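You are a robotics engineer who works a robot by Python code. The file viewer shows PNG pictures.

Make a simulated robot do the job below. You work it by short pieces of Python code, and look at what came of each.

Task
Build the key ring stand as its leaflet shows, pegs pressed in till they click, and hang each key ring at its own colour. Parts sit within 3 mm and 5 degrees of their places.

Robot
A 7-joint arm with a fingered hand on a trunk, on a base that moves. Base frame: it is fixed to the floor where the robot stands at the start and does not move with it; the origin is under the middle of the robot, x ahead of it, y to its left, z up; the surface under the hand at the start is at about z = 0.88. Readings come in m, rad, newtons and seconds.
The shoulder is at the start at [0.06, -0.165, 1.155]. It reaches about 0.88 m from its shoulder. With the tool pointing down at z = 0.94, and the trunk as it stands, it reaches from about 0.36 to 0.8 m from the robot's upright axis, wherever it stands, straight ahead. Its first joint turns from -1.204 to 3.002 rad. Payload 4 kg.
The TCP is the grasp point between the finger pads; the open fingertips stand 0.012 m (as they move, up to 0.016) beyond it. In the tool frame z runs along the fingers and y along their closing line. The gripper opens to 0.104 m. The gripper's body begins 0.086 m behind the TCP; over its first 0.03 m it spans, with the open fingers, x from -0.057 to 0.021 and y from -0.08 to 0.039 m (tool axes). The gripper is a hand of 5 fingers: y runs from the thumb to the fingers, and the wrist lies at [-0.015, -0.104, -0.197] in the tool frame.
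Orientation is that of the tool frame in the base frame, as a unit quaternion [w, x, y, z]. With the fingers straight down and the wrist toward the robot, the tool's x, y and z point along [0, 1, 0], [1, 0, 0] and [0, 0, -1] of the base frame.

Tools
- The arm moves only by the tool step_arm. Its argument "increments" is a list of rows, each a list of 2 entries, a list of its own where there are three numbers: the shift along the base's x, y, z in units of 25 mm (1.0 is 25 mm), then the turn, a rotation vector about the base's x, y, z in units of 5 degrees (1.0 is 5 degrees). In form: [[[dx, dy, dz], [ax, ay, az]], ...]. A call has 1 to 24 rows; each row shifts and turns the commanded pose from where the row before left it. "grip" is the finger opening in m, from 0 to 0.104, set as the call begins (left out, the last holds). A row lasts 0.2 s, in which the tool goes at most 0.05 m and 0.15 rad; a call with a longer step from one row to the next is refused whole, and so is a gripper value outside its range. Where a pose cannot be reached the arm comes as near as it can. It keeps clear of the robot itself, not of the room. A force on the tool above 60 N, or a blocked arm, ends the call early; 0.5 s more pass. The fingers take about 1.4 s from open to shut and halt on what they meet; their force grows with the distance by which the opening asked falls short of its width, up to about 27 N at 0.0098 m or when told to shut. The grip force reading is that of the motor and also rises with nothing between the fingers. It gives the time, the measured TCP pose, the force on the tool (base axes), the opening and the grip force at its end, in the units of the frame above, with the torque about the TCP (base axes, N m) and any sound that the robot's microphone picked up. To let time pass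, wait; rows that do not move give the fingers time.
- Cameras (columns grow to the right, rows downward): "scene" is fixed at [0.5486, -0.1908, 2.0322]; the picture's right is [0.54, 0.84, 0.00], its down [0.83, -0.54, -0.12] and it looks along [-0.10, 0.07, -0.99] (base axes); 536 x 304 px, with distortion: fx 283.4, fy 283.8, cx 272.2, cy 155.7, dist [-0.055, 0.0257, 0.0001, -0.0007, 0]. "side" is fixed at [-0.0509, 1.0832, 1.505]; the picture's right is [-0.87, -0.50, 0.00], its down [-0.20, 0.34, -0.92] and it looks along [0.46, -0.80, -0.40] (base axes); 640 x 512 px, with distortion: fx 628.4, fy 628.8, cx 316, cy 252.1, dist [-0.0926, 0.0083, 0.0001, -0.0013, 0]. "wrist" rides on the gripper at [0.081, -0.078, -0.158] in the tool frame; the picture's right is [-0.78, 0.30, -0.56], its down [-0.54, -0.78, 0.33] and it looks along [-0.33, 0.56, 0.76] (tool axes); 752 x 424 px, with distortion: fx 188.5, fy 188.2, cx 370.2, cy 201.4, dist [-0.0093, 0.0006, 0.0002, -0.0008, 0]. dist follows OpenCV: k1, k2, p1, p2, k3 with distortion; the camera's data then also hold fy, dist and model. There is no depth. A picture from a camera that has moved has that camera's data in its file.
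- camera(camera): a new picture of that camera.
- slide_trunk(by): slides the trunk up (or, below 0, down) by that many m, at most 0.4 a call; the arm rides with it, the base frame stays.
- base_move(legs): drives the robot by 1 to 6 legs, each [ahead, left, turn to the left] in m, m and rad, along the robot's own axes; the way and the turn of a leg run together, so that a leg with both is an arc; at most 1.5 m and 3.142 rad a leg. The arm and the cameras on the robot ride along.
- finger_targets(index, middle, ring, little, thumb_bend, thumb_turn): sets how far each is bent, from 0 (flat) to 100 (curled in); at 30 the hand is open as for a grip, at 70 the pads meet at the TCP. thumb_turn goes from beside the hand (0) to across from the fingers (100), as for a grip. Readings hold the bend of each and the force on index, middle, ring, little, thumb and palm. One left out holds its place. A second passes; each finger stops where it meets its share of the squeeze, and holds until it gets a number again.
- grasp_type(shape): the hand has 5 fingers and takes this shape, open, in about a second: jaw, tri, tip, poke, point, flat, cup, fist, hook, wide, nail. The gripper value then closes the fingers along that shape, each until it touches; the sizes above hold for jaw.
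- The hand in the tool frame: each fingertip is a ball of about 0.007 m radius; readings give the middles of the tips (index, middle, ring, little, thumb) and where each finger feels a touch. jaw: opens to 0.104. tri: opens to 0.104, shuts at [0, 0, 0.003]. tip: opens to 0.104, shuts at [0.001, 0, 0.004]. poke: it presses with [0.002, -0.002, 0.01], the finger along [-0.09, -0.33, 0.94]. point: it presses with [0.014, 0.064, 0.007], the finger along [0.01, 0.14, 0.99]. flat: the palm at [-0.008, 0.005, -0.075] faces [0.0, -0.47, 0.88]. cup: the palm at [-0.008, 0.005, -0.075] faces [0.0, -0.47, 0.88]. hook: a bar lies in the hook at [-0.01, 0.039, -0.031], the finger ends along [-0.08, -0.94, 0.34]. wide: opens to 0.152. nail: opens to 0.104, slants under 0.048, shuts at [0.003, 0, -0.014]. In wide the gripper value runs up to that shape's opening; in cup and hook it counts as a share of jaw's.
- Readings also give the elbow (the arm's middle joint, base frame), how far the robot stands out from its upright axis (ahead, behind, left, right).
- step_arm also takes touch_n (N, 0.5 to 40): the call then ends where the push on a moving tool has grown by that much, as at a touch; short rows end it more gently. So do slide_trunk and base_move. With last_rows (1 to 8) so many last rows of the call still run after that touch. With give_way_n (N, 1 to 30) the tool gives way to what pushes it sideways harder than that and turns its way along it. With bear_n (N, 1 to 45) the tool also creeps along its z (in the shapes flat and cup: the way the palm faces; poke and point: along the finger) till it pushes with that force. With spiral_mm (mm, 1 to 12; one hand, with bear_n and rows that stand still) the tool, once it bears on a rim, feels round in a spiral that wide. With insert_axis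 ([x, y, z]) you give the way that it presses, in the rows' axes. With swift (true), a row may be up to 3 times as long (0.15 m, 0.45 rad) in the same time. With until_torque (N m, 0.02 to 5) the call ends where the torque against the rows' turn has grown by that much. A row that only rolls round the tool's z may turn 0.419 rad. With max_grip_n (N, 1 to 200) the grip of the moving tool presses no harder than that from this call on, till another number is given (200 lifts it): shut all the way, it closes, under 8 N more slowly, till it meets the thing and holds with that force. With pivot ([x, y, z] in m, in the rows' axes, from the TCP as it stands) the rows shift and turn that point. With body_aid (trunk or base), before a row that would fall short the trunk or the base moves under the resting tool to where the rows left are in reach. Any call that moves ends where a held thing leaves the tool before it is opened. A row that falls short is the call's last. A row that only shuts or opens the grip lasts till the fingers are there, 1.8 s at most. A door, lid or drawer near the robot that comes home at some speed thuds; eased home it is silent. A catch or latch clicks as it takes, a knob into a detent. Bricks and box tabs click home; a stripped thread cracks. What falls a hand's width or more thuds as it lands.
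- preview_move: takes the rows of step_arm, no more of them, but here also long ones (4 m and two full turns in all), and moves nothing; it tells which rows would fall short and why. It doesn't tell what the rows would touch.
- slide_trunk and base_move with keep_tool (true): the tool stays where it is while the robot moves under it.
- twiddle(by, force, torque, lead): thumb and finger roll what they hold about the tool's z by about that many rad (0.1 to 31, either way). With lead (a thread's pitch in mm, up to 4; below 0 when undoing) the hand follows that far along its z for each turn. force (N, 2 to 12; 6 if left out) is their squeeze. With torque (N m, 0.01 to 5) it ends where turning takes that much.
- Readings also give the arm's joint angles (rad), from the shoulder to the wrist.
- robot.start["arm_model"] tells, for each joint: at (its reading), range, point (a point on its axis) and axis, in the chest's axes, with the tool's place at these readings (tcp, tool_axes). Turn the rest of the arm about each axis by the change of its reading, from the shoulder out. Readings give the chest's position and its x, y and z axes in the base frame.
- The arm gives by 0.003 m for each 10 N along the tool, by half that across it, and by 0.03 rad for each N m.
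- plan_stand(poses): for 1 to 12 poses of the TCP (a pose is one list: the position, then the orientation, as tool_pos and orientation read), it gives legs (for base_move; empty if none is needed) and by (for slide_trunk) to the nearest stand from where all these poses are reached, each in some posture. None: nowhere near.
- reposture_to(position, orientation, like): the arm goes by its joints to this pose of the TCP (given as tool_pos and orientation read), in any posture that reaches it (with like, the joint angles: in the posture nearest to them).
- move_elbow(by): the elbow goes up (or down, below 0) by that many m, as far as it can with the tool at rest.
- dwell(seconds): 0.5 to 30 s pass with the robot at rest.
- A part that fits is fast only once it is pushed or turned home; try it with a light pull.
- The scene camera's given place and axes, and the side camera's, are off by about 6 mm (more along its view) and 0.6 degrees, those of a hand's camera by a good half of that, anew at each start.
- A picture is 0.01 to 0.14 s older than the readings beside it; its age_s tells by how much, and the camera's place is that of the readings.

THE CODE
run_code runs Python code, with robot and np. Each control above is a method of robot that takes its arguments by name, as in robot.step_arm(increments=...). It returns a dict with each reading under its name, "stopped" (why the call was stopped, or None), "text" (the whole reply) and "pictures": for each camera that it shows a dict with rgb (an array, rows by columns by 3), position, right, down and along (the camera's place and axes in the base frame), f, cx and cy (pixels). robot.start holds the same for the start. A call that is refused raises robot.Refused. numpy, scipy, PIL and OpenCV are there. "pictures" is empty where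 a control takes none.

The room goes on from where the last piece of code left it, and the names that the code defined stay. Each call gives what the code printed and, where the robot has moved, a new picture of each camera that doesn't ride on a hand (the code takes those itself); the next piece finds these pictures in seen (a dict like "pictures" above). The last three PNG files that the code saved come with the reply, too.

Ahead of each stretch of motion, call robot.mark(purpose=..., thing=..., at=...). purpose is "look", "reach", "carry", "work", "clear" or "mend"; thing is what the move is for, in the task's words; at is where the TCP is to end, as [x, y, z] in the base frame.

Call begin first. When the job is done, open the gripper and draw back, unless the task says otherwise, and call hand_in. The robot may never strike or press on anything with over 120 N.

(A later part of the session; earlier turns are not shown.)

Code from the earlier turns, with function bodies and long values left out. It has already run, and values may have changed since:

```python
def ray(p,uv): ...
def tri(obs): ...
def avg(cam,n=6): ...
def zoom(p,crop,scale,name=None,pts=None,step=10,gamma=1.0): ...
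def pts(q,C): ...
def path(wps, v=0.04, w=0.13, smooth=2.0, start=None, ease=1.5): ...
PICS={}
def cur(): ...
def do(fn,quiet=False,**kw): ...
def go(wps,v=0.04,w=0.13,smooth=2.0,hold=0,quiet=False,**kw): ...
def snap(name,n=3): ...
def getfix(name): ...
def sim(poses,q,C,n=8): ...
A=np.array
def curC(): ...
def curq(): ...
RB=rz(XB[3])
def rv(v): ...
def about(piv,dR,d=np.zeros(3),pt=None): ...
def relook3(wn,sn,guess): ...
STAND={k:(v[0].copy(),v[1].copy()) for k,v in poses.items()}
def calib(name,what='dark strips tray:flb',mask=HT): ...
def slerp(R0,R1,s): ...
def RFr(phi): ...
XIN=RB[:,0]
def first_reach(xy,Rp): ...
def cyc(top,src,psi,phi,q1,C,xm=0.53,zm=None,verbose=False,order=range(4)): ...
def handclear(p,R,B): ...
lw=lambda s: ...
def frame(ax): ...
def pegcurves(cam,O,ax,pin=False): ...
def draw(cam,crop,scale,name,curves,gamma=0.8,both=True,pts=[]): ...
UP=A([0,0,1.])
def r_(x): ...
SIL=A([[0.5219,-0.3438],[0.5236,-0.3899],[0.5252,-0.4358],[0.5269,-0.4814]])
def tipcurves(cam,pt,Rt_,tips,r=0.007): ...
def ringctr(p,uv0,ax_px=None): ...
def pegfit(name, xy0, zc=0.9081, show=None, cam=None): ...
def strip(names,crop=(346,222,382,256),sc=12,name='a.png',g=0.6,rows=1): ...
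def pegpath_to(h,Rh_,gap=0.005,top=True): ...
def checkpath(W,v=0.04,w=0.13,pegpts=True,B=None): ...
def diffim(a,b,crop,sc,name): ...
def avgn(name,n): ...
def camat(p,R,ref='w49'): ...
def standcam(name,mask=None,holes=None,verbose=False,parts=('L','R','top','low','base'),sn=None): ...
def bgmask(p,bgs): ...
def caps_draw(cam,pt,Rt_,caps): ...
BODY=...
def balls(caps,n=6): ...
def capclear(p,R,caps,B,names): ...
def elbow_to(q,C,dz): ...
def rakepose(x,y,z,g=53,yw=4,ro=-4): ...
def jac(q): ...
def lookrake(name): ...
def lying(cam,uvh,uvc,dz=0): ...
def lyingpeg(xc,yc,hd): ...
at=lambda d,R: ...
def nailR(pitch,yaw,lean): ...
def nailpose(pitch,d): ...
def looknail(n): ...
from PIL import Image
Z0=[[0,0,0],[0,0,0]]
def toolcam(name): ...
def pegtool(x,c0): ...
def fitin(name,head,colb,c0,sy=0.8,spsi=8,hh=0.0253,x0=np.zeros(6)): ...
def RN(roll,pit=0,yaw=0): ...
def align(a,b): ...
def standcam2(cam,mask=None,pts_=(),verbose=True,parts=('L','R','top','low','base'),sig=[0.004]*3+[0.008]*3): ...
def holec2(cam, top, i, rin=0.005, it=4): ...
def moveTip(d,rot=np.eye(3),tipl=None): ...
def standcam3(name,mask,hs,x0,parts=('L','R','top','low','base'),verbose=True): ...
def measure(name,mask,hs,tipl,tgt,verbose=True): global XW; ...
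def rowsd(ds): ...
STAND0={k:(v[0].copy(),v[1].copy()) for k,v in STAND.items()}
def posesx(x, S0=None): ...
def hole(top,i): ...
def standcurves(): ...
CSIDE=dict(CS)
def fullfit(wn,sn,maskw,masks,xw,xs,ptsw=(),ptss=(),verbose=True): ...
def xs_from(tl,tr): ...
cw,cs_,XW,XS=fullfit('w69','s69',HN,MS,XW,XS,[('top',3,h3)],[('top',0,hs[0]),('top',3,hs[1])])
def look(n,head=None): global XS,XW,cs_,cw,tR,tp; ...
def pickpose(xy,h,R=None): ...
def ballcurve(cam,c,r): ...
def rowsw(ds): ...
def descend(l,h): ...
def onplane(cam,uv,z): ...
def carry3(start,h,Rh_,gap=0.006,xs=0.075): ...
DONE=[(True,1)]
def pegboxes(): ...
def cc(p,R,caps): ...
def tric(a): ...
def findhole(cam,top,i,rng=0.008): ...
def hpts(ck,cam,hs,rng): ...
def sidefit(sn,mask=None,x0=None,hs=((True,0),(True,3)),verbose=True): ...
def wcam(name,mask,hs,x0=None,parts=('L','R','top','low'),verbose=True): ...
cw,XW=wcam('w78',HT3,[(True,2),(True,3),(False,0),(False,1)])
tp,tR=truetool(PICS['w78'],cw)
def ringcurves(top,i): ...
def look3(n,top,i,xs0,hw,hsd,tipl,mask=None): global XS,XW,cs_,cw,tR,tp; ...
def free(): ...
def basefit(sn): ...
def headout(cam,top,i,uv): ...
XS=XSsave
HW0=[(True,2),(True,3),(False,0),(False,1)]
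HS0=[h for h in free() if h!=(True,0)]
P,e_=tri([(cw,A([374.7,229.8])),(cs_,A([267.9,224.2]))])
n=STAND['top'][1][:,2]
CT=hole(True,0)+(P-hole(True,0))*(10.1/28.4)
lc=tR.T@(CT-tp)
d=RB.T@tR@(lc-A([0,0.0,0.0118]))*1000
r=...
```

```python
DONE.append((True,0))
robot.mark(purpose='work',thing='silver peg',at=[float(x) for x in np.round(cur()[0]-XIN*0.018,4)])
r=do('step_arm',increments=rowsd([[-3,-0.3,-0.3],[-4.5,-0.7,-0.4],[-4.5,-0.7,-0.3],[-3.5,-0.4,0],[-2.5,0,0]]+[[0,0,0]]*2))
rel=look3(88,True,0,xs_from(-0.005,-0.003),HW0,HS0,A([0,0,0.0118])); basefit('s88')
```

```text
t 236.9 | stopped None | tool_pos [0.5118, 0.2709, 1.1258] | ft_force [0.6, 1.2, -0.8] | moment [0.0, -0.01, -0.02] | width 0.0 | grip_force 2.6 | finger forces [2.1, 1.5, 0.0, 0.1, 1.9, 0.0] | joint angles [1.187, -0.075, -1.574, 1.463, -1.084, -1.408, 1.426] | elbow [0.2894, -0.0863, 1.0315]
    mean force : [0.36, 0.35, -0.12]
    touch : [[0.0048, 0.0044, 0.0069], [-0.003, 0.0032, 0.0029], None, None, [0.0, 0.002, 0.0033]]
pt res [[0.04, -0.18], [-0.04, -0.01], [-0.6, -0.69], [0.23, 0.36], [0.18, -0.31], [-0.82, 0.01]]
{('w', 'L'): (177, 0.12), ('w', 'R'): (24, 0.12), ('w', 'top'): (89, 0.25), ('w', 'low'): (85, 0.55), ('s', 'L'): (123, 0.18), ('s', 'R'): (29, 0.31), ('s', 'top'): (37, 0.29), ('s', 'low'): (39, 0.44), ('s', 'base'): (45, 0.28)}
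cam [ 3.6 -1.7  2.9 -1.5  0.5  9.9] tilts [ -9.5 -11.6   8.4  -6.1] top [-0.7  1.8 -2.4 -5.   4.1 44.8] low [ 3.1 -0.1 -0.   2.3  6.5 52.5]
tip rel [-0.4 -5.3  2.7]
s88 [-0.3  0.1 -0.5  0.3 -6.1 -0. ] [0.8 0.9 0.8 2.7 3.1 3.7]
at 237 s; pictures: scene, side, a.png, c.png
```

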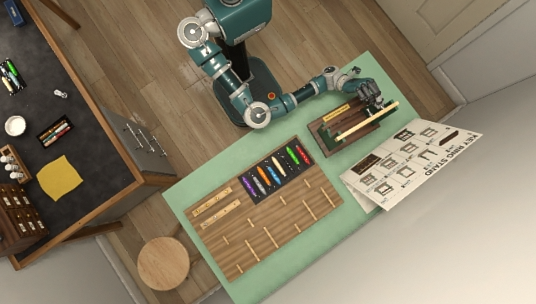

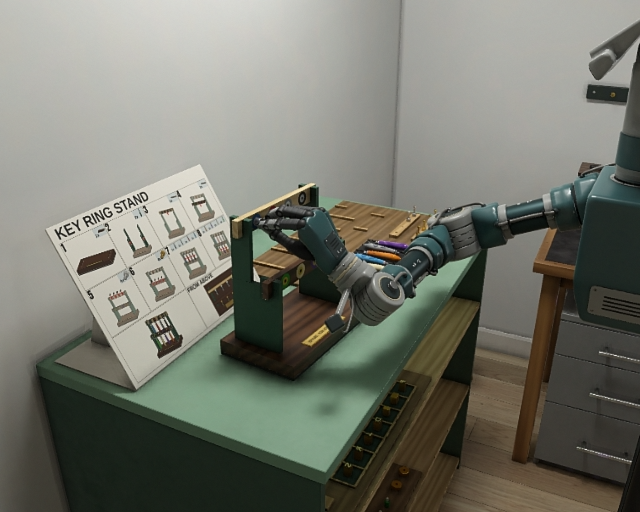

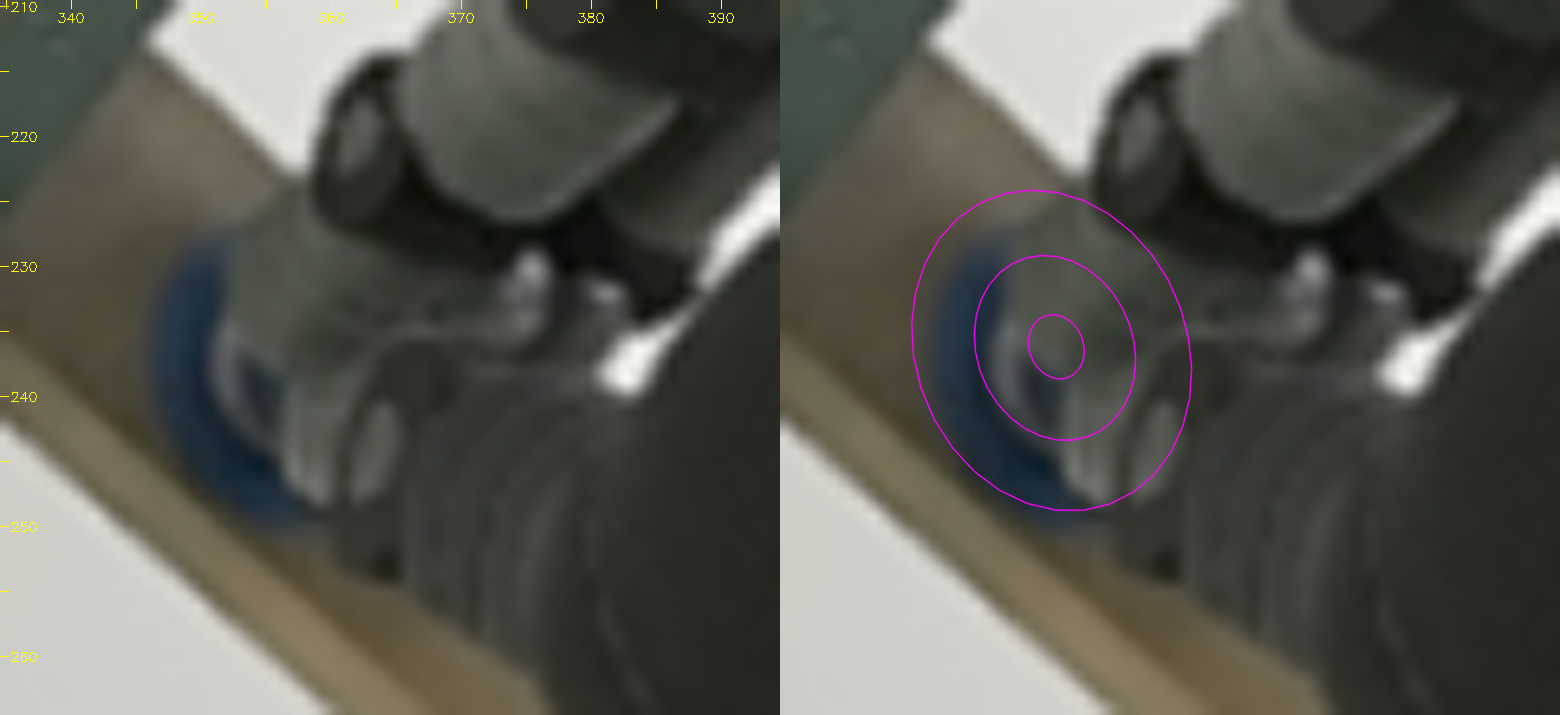

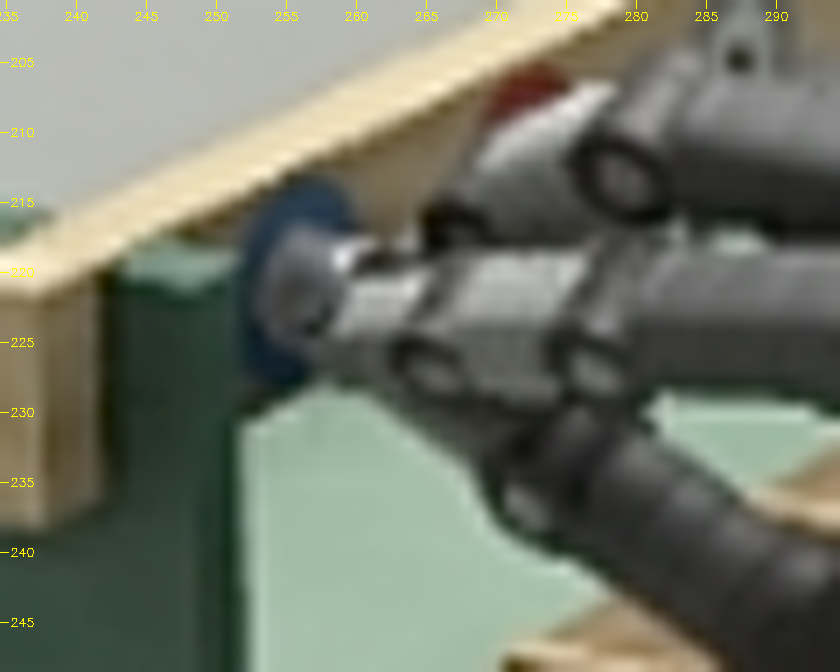

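```python
STAND.update(STAND0)
def back3(start,xy,xs=0.05):
    p0,R0=start; pp,Rq_=pickpose(xy,0.018)
    return [(p0-XIN*0.032,R0,0.5),(A([p0[0]-xs-0.02,min(0.04,p0[1]-0.1),p0[2]]),slerp(R0,Rq_,0.15)),(A([0.49,-0.22,1.06]),slerp(R0,Rq_,0.62)),(pp+A([-0.003,0.012,0.045]),slerp(R0,Rq_,0.97)),(pp,Rq_,0.45)]
Wb=back3(cur(),SIL[2]+A([-0.0004,0.0008]))
def chk(W,caps,v=0.045,w=0.14):
    P=path(W,v=v,w=w); oo=sim([cur()]+P,curq(),curC(),n=2); print(len(P),'err %.4f margin %.2f'%(oo[1],oo[2]),np.round(oo[4],3),np.round(oo[0][-1],2),'elbow',np.round(pts(oo[0][-1],curC())[3],3))
    cl=[min(cc(pp,RR,caps).values()) for pp,RR in P]; print(cl); return oo,cl
oo,cl=chk(Wb,BODY+tric(0.0177))
if oo[1]<0.001 and min(cl)>2.5 and oo[4].min()>0.015:
    robot.mark(purpose='clear',thing='silver peg',at=[float(x) for x in np.round(Wb[0][0],4)])
    r=do('step_arm',increments=[Z0],grip=0.02,max_grip_n=12)
    robot.mark(purpose='reach',thing='silver peg',at=[float(x) for x in np.round(pickpose(SIL[2],0)[0],4)])
    r=go(Wb,v=0.045,w=0.14)
    p=snap('w89',4); PICS['s89']=getfix('s'); P,l=pegfit('w89',SIL[2],show='/tmp/a.png')
    zoom(PICS['s89'],(215,170,345,300),7,'/tmp/b.png',gamma=0.7)
    XS=sidefit('s89',hs=free())
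```

```text
23 err 0.0001 margin 0.11 [0.05  0.045 0.125] [ 1.14  1.23 -1.1   1.48  0.97 -1.06  0.76] elbow [ 0.097 -0.447  1.111]
[3.7, 5.2, 17.8, 21.0, 47.9, 46.4, 49.3, 64.3, 90.0, 118.9, 154.4, 171.8, 168.7, 158.4, 145.7, 130.9, 115.8, 100.9, 85.9, 69.4, 51.5, 38.5, 33.9]
t 238.1 | stopped None | tool_pos [0.5115, 0.2711, 1.1259] | ft_force [0.9, -0.3, -0.3] | moment [0.02, -0.01, -0.02] | width 0.0202 | grip_force 0.0 | finger forces [0.1, 0.1, 0.0, 0.0, 0.0, 0.0] | joint angles [1.187, -0.075, -1.574, 1.463, -1.084, -1.408, 1.426] | elbow [0.2894, -0.0863, 1.0315]
    mean force : [0.16, 0.12, 0.05]
t 243.5 | stopped None | tool_pos [0.5277, -0.435, 0.9259] | ft_force [0.3, -0.1, -0.1] | moment [-0.01, -0.02, 0.01] | width 0.0201 | grip_force 0.0 | finger forces [0.1, 0.0, 0.0, 0.0, 0.1, 0.0] | joint angles [1.126, 1.239, -1.1, 1.501, 0.955, -1.061, 0.777] | elbow [0.0947, -0.4488, 1.1092]
   err mm [ 0.3 -0.6 -0.3] deg [ 0.2  -0.45  0.35]
w89 peg [ 0.5252 -0.4352  0.9081] in tool mm [ 0.54 -1.87 20.4 ] score 33.3 px [355.8  240.17]
pt res [[0.02, 0.09], [-0.23, -0.01], [-0.1, -0.02], [-0.05, -0.02], [0.09, 0.01], [-0.19, 0.02]]
{('s', 'L'): (135, 0.2), ('s', 'R'): (103, 0.18), ('s', 'top'): (91, 0.09), ('s', 'low'): (85, 0.17)}
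tilts [ 1.3 -3.8  1.  -3.8] top [-0.8 -0.1 -0.1 -0.5 -4.1 -4.2] low [-0.5 -0.1 -0.  -1.8 -9.9 -1.5]
at 244 s; pictures: scene, side, a.png, b.png
```

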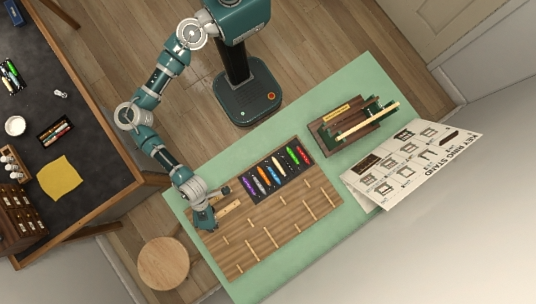

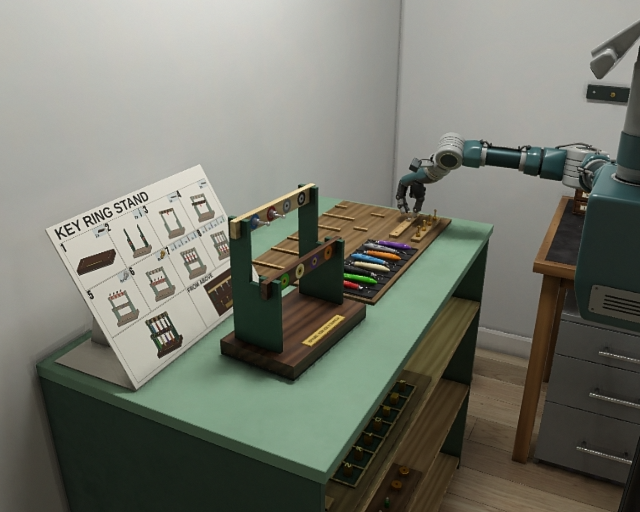

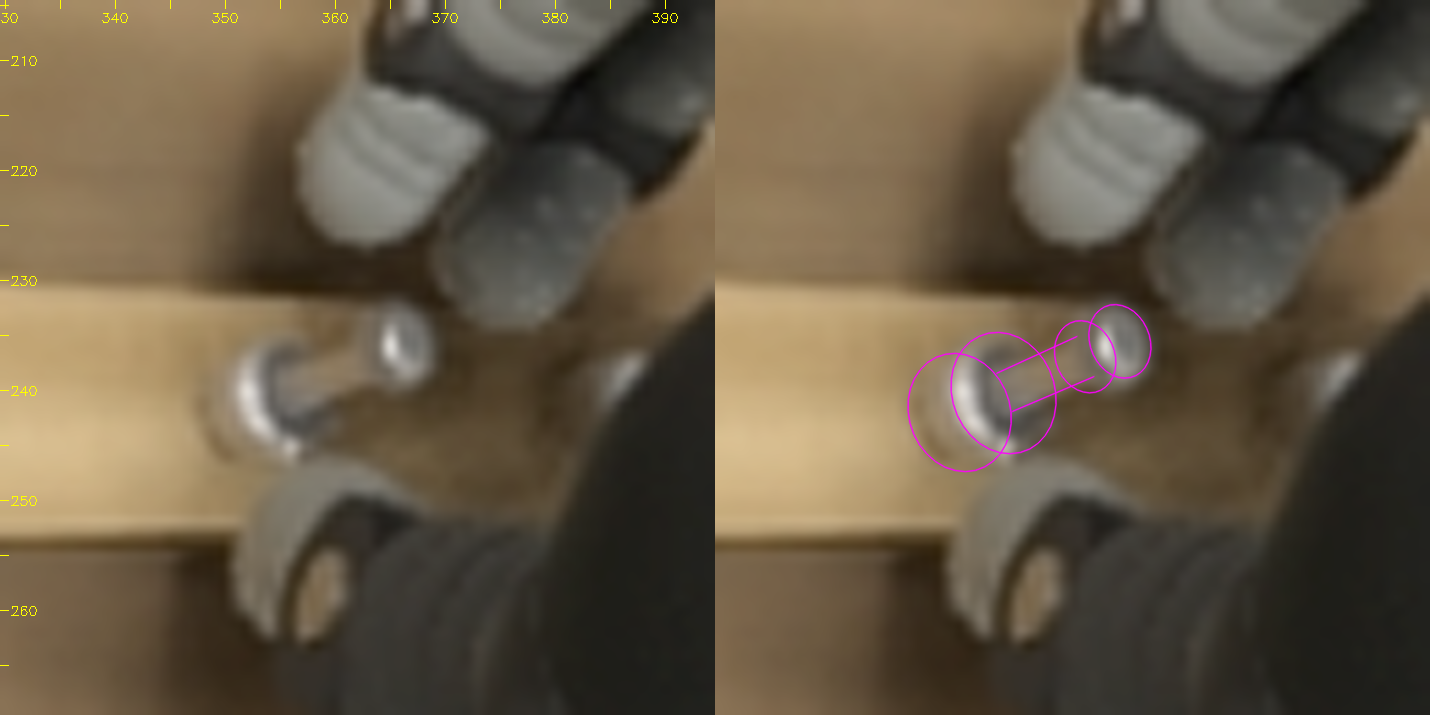

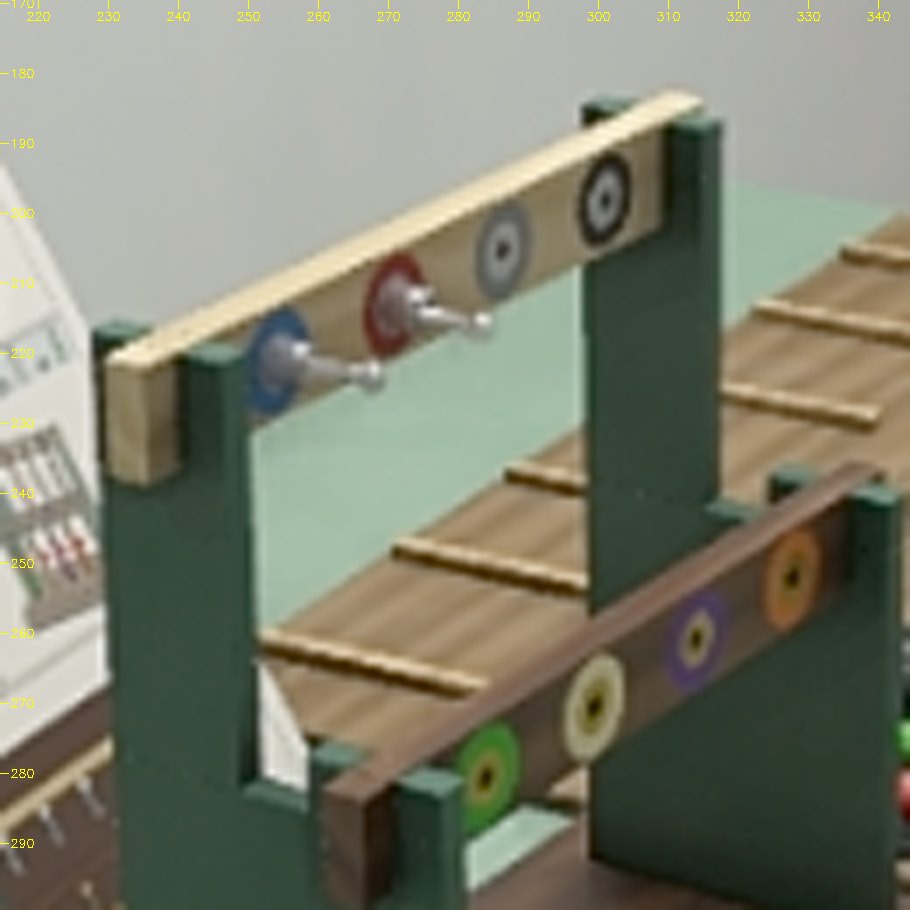

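```python
s_=dict(CSIDE); s_['rgb']=PICS['s89']['rgb']; print('blue head',headout(s_,True,0,(267.3,223.0)))
GC=A([0.0002,-0.0002,0.0108])
def pick(n,l,rise=2.0):
    h=(l[2]+0.008-GC[2])*1000
    r=do('step_arm',increments=descend(l,h)+rowsw([[0,0,rise]]),touch_n=1.5,last_rows=1)
    if not r['stopped']: print('NO TOUCH')
    p=snap('w%d'%n,4); P_,l_=pegfit('w%d'%n,P[:2])
    return r,l_
r,l=pick(90,l); print(r['text'][:300])
zoom(PICS['w90'],(345,215,395,260),16,'/tmp/a.png',gamma=0.8,step=5);
```

```text
blue head (np.float64(27.3), array([-0.34,  1.39]))
t 246.3 | stopped None | tool_pos [0.5272, -0.4352, 0.9097] | ft_force [0.3, -0.3, -0.2] | moment [0.02, 0.03, -0.02] | width 0.0189 | grip_force 0.1 | finger forces [0.0, 0.0, 0.0, 0.0, 0.0, 0.0] | joint angles [1.094, 1.232, -1.107, 1.497, 0.934, -1.03, 0.798] | elbow [0.0966, -0.4488, 1.105]
    a touch in row 10; it went on from row 11 : 
NO TOUCH
w90 peg [ 0.5254 -0.4345  0.9081] in tool mm [-0.01 -0.42  2.66] score 62.3 px [365.52 236.16]
t: 246.3
tool_pos: [0.5272, -0.4352, 0.9097]
orientation: [0.025, 0.842, 0.539, 0.018]
ft_force: [0.3, -0.3, -0.2]
moment: [0.02, 0.03, -0.02]
width: 0.0189
grip_force: 0.1
shape: tri
bend: [62.0, 62.0, 95.0, 96.0, 62.0, 100.0]
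finger forces: [0.0, 0.0, 0.0, 0.0, 0.0, 0.0]
fingertips: [[0.0088, 0.01
at 246 s; pictures: scene, side, a.png
```

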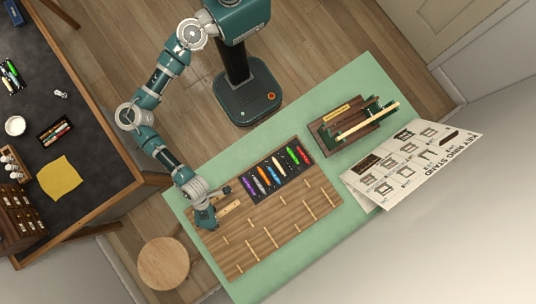

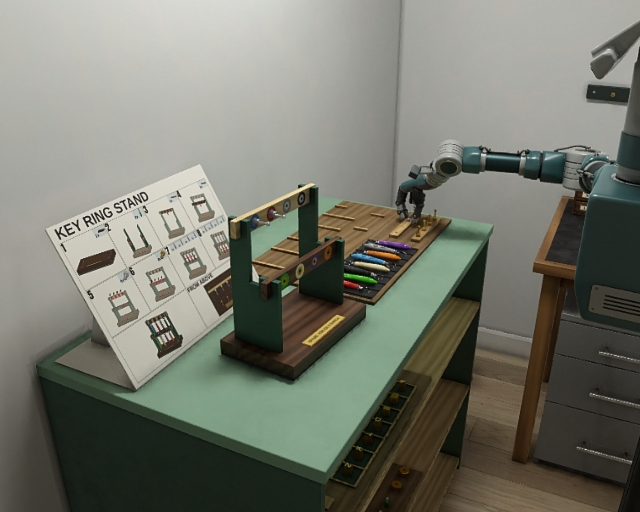

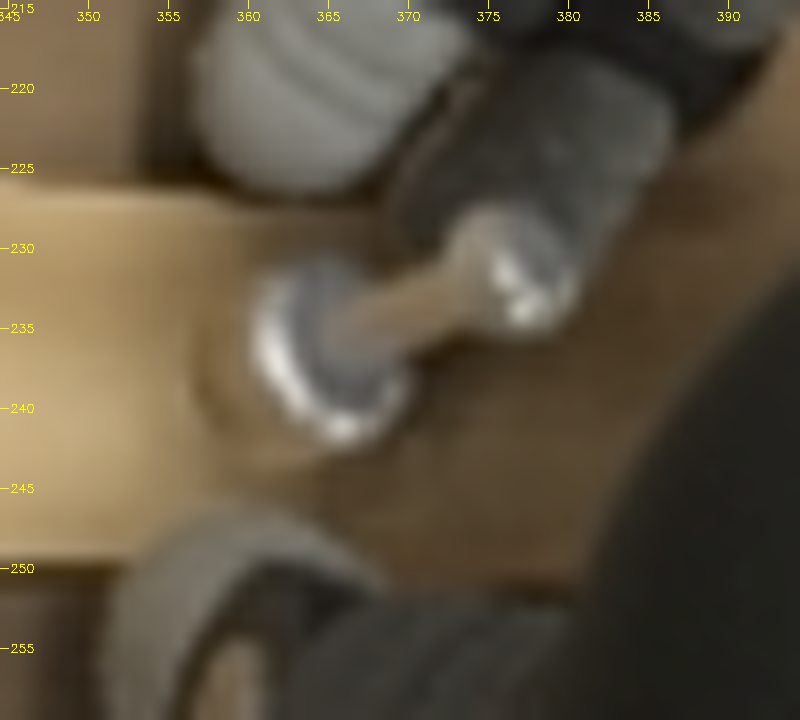

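```python
r=do('step_arm',increments=rowsw([[0,0,1.0]]))
p=snap('w91',3); P_,l=pegfit('w91',P[:2])
r=do('step_arm',increments=[Z0]*2,grip=0.0,max_grip_n=12)
robot.mark(purpose='carry',thing='silver peg',at=[float(x) for x in np.round(cur()[0]+UP*0.014,4)])
r=do('step_arm',increments=rowsw([[0,0,1.5],[0,0,3],[0,0,4.5],[0,0,5]]))
print(r['fingertips'])
p=snap('w92',6)
a=zoom(PICS['w91'],(345,215,395,260),16,gamma=0.8,step=5); b=zoom(PICS['w92'],(345,215,395,260),16,gamma=0.8,step=5); Image.fromarray(np.hstack([a,b])).save('/tmp/a.png')
```

```text
t 246.9 | stopped None | tool_pos [0.5277, -0.4338, 0.9107] | ft_force [0.6, -0.4, -0.6] | moment [-0.01, 0.02, -0.02] | width 0.0191 | grip_force 0.0 | finger forces [0.0, 0.0, 0.0, 0.0, 0.1, 0.0] | joint angles [1.096, 1.236, -1.105, 1.503, 0.934, -1.033, 0.799] | elbow [0.096, -0.4469, 1.1058]
w91 peg [ 0.5256 -0.4352  0.9081] in tool mm [-0.97 -0.05  4.89] score 59.3 px [365.19 236.7 ]
t 248.8 | stopped None | tool_pos [0.5277, -0.4339, 0.9112] | ft_force [-0.4, 0.5, 0.9] | moment [-0.02, -0.03, -0.04] | width 0.0048 | grip_force 8.3 | finger forces [3.2, 5.2, 0.1, 0.0, 5.8, 0.1] | joint angles [1.096, 1.236, -1.103, 1.503, 0.934, -1.035, 0.798] | elbow [0.096, -0.4469, 1.1058]
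    mean force : [0.12, -0.14, 0.74]
    touch : [[0.0052, 0.006, 0.0064], [-0.0045, 0.0048, 0.0074], None, None, [-0.001, -0.0039, 0.0051]]
t 250.1 | stopped None | tool_pos [0.5268, -0.4334, 0.9253] | ft_force [0.2, 0.4, -0.8] | moment [0.02, 0.03, 0.02] | width 0.0024 | grip_force 5.4 | finger forces [2.8, 1.2, 0.0, 0.0, 3.6, 0.1] | joint angles [1.117, 1.234, -1.091, 1.503, 0.948, -1.063, 0.78] | elbow [0.0943, -0.4512, 1.1102]
    touch : [[0.0038, 0.0069, 0.0083], [-0.0036, 0.0063, -0.0014], None, None, [0.0005, 0.0023, 0.004]]
[[0.0079, 0.0062, 0.0034], [-0.0094, 0.0026, 0.0019], [-0.0249, -0.0038, -0.0641], [-0.0367, -0.0056, -0.0703], [0.0003, -0.002, 0.0012]]
at 250 s; pictures: scene, side, a.png
```

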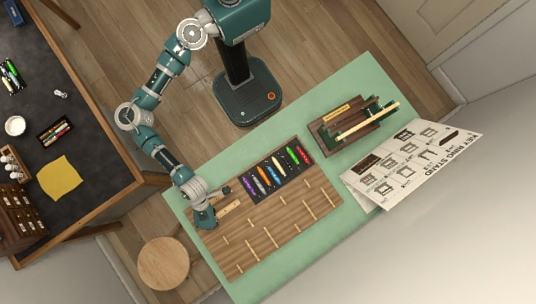

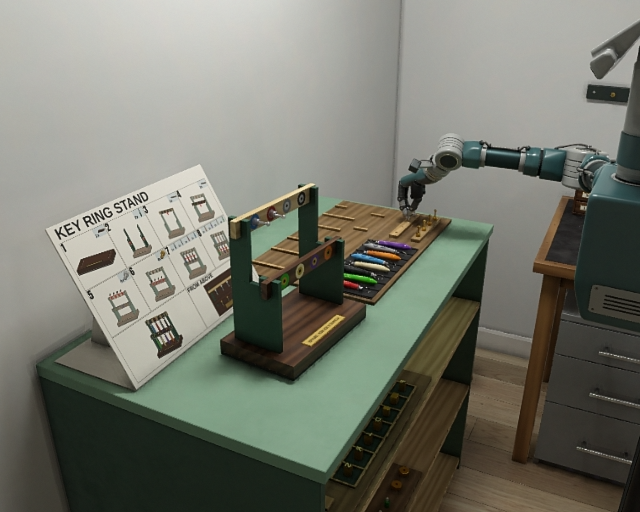

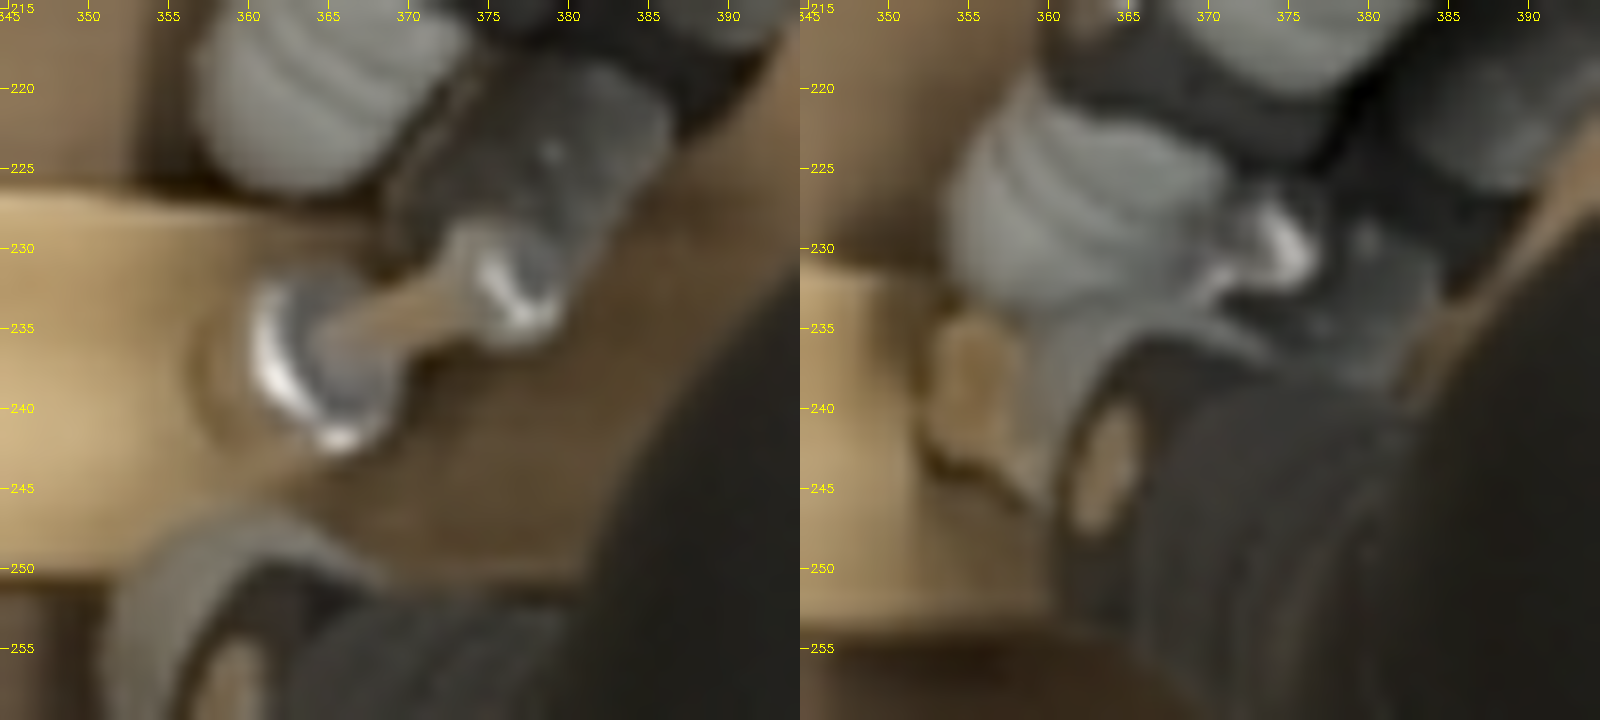

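```python
p=snap('w93',10); tc=toolcam('w93')
def pegfrom(head,colb,zc,tc):
    O=onplane(tc,colb,zc); d=ray(tc,A(head,float)); o=tc['position']-O; b=o@d; s=-b-np.sqrt(b*b-(o@o-0.0262**2)); Hh=tc['position']+d*s
    ax=(O-Hh)/0.0262; return O,ax
for zc in (0.017,0.0195,0.021):
    O,ax=pegfrom((373.7,229.3),(357.5,239.3),zc,tc); print(np.round(O*1000,1),np.round(ax,3),'neck at z=4',np.round((O+ax*(0.0045-O[2])/ax[2])*1000,1),'tip',np.round((O+ax*0.0072)*1000,1))
O,ax=pegfrom((373.7,229.3),(357.5,239.3),0.0195,tc)
draw(tc,(345,215,390,255),17,'/tmp/a.png',pegcurves(tc,O,-ax,True),gamma=0.7)
print(np.abs(PICS['w93']['rgb'][220:250,350:385].astype(float)-PICS['w92']['rgb'][220:250,350:385]).mean())
```

```text
[ 0.6 -1.5 17. ] [ 0.04  -0.256  0.966] neck at z=4 [0.1 1.8 4.5] tip [ 0.9 -3.3 24. ]
[-0.6 -0.4 19.5] [ 0.051 -0.27   0.962] neck at z=4 [-1.3  3.8  4.5] tip [-0.2 -2.3 26.4]
[-1.2  0.3 21. ] [ 0.057 -0.278  0.959] neck at z=4 [-2.2  5.   4.5] tip [-0.8 -1.7 27.9]
2.1707936507936507
at 250 s; pictures: a.png
```

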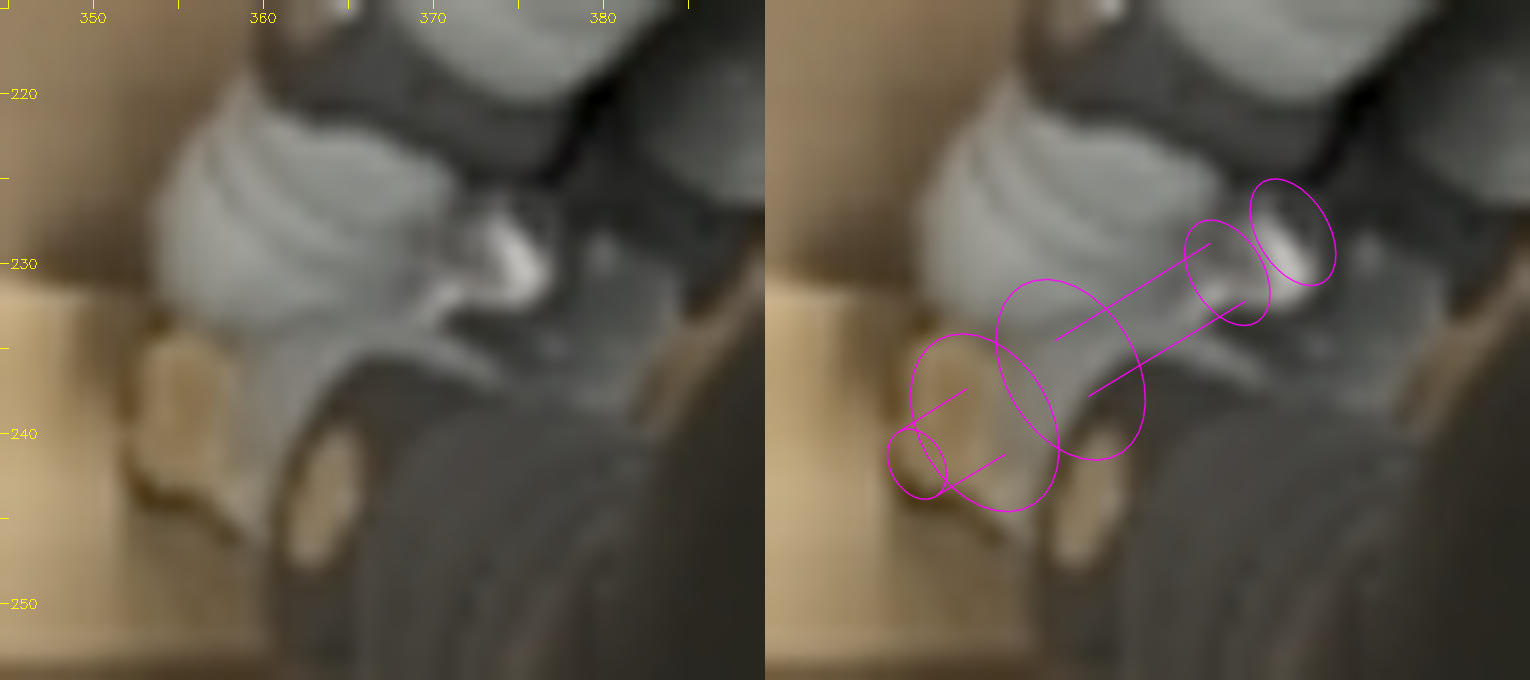

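```python
robot.mark(purpose='mend',thing='silver peg',at=[float(x) for x in np.round(cur()[0]-UP*0.016,4)])
dy=cur()[1]@A([0,-0.6,0]); dy[2]=0
r=do('step_arm',increments=rowsw([[0,0,-2.5],dy+[0,0,-2],dy+[0,0,-1.8],[0,0,-1.4]]),touch_n=2)
p=snap('w94',6); print(r['fingertips'])
a=zoom(PICS['w93'],(345,215,395,260),16,gamma=0.8,step=5); b=zoom(PICS['w94'],(345,215,395,260),16,gamma=0.8,step=5); Image.fromarray(np.hstack([a,b])).save('/tmp/a.png')
```

```text
t 251.2 | stopped None | tool_pos [0.5265, -0.4341, 0.9182] | ft_force [0.0, 0.6, 0.7] | moment [0.02, -0.03, 0.03] | width 0.0015 | grip_force 8.1 | finger forces [3.0, 2.4, 0.0, 0.0, 3.5, 0.1] | joint angles [1.103, 1.237, -1.094, 1.506, 0.941, -1.049, 0.791] | elbow [0.095, -0.4484, 1.105]
    touch : [[0.004, 0.0066, 0.0077], [-0.0039, 0.0059, 0.0004], None, None, [0.0001, 0.0035, 0.0013]]
[[0.0079, 0.0062, 0.0034], [-0.0087, 0.0035, 0.001], [-0.0249, -0.0038, -0.0641], [-0.0367, -0.0056, -0.0703], [-0.0003, -0.0013, 0.0004]]
at 251 s; pictures: scene, side, a.png
```

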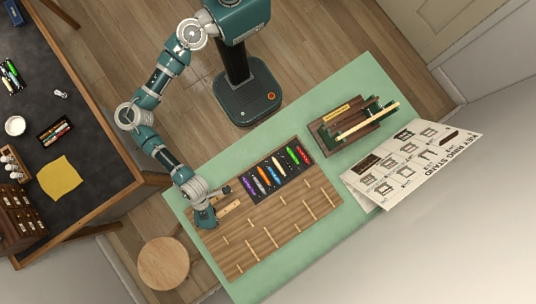

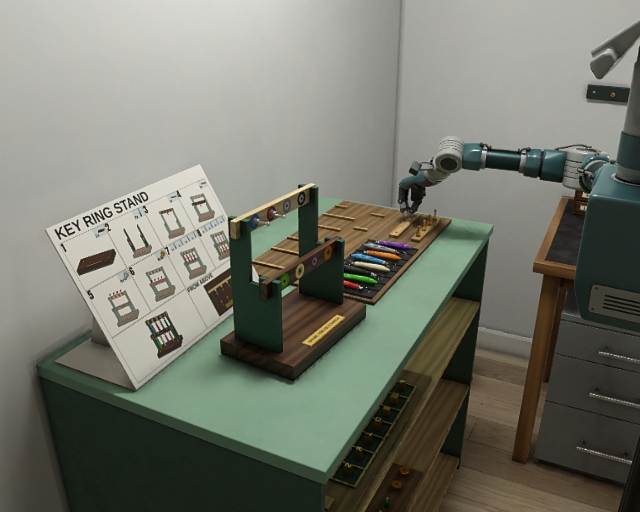

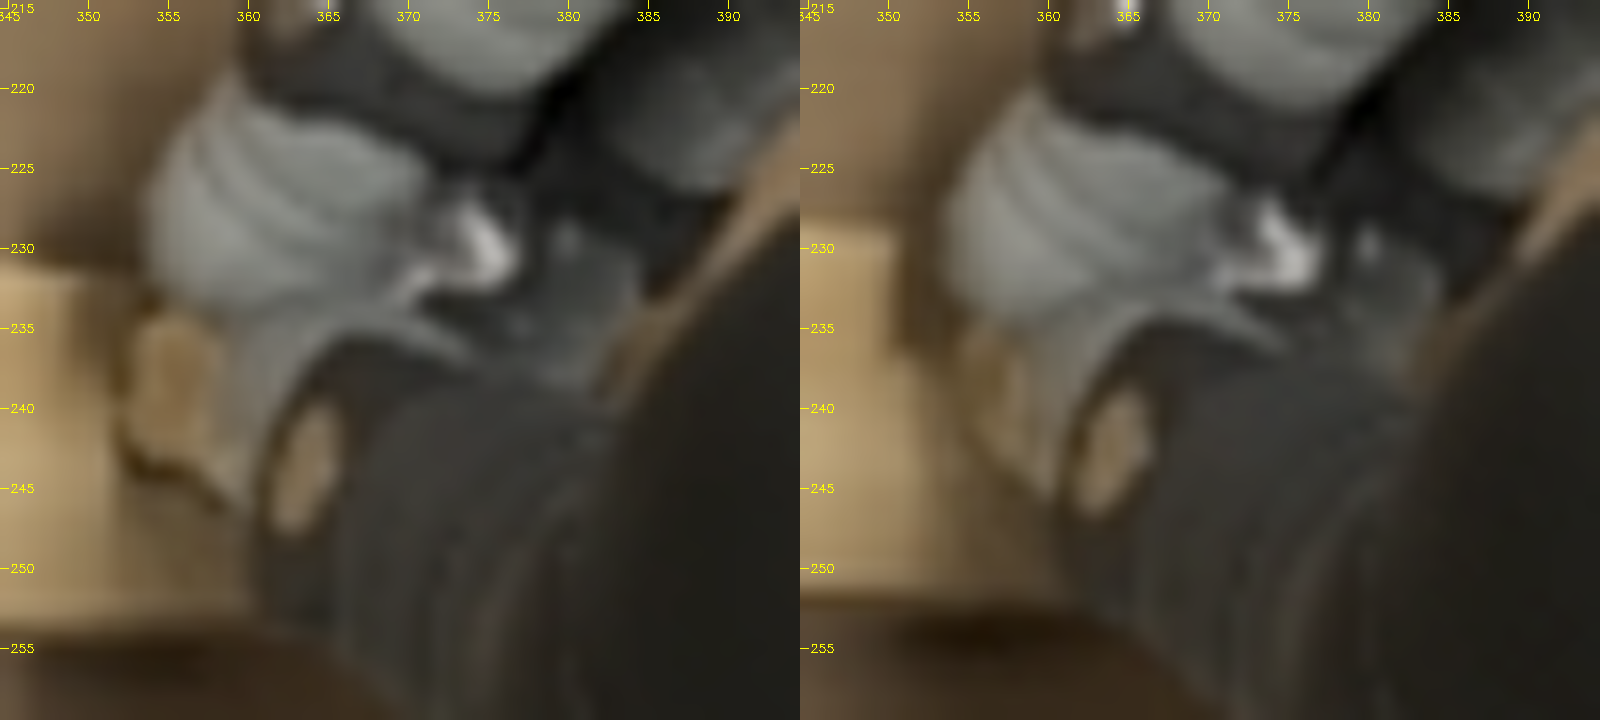

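```python
r=do('step_arm',increments=[Z0],grip=0.02)
p=snap('w95',4); P,l=pegfit('w95',SIL[2],show='/tmp/b.png')
def pick(n,l):
    h=(l[2]+0.008-GC[2])*1000
    r=do('step_arm',increments=descend(l,h)+rowsw([[0,0,-0.8]]*2),touch_n=1.5)
    if not r['stopped']: print('NO TOUCH'); return None
    p=snap('w%d'%n,4); P_,l_=pegfit('w%d'%n,P[:2])
    if np.hypot(*(l_[:2]-GC[:2]))>0.003: print('OFF'); return None
    r=do('step_arm',increments=rowsw([[0,0,-1.0]]))
    r=do('step_arm',increments=[Z0],grip=0.0,max_grip_n=12)
    return r
def lift(n,thing):
    robot.mark(purpose='carry',thing=thing,at=[float(x) for x in np.round(cur()[0]+UP*0.014,4)])
    r=do('step_arm',increments=rowsw([[0,0,0],[0,0,1.5],[0,0,3],[0,0,4.5],[0,0,5]])); print(r['fingertips'])
    p=snap('w%d'%n,6)
    a=zoom(PICS['w%d'%(n-1)],(345,215,395,260),16,gamma=0.8,step=5); b=zoom(p,(345,215,395,260),16,gamma=0.8,step=5); Image.fromarray(np.hstack([a,b])).save('/tmp/a.png')
    return r
if np.hypot(*(l[:2]-GC[:2]))<0.004:
    r=pick(96,l)
    if r: r=lift(97,'silver peg')
```

```text
t 252.4 | stopped None | tool_pos [0.5264, -0.4343, 0.9182] | ft_force [-0.2, 0.0, 0.0] | moment [-0.03, 0.02, -0.03] | width 0.0189 | grip_force 0.0 | finger forces [0.0, 0.0, 0.1, 0.0, 0.0, 0.0] | joint angles [1.103, 1.237, -1.094, 1.506, 0.941, -1.049, 0.791] | elbow [0.095, -0.4484, 1.105]
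    mean force : [-0.28, 0.02, 0.21]
w95 peg [ 0.5312 -0.4376  0.9081] in tool mm [-1.91  5.81 11.61] score 39.2 px [364.21 233.47]
at 252 s; pictures: scene, side, b.png
```

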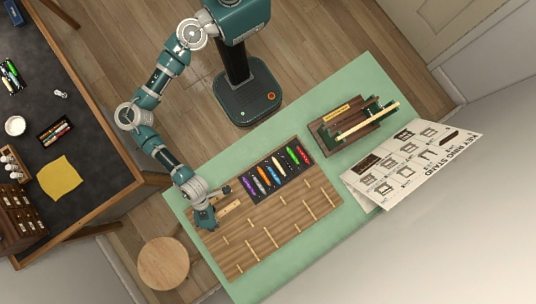

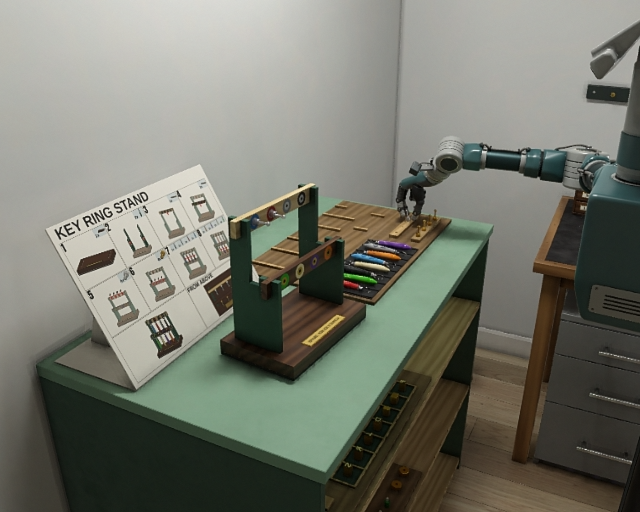

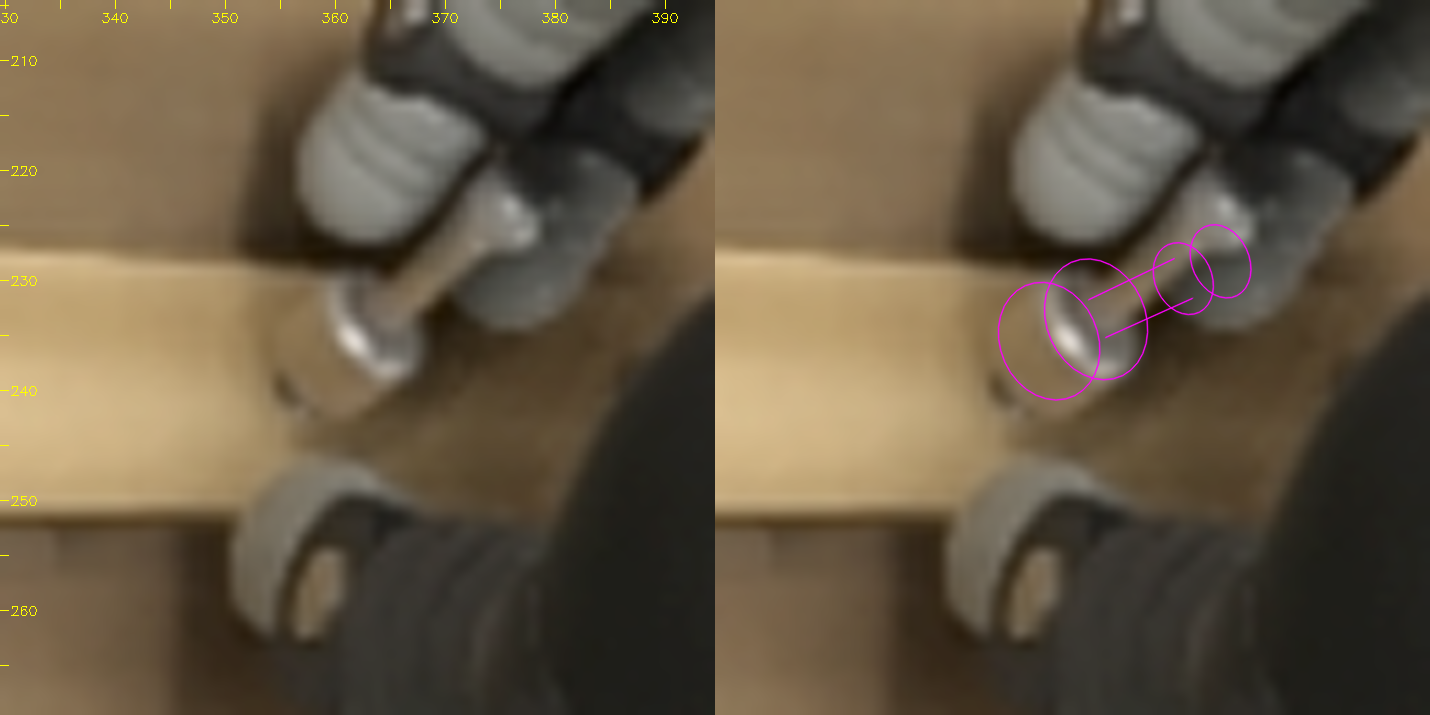

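```python
dy=cur()[1]@A([0,-1.,0]); dy[2]=0
r=do('step_arm',increments=rowsw([dy*2.5,dy*2.5,dy*2.0]))
p=snap('w96',4); P,l=pegfit('w96',SIL[2],show='/tmp/b.png')
```

```text
t 253.3 | stopped None | tool_pos [0.5187, -0.4306, 0.9175] | ft_force [-1.1, -0.8, 0.8] | moment [-0.02, -0.04, 0.03] | width 0.0189 | grip_force 0.2 | finger forces [0.0, 0.1, 0.1, 0.0, 0.0, 0.0] | joint angles [1.093, 1.257, -1.093, 1.543, 0.935, -1.052, 0.812] | elbow [0.0887, -0.4517, 1.1072]
w96 peg [ 0.5234 -0.4325  0.9081] in tool mm [-0.35  5.57 11.64] score 55.5 px [362.99 232.97]
at 253 s; pictures: scene, side, b.png
```

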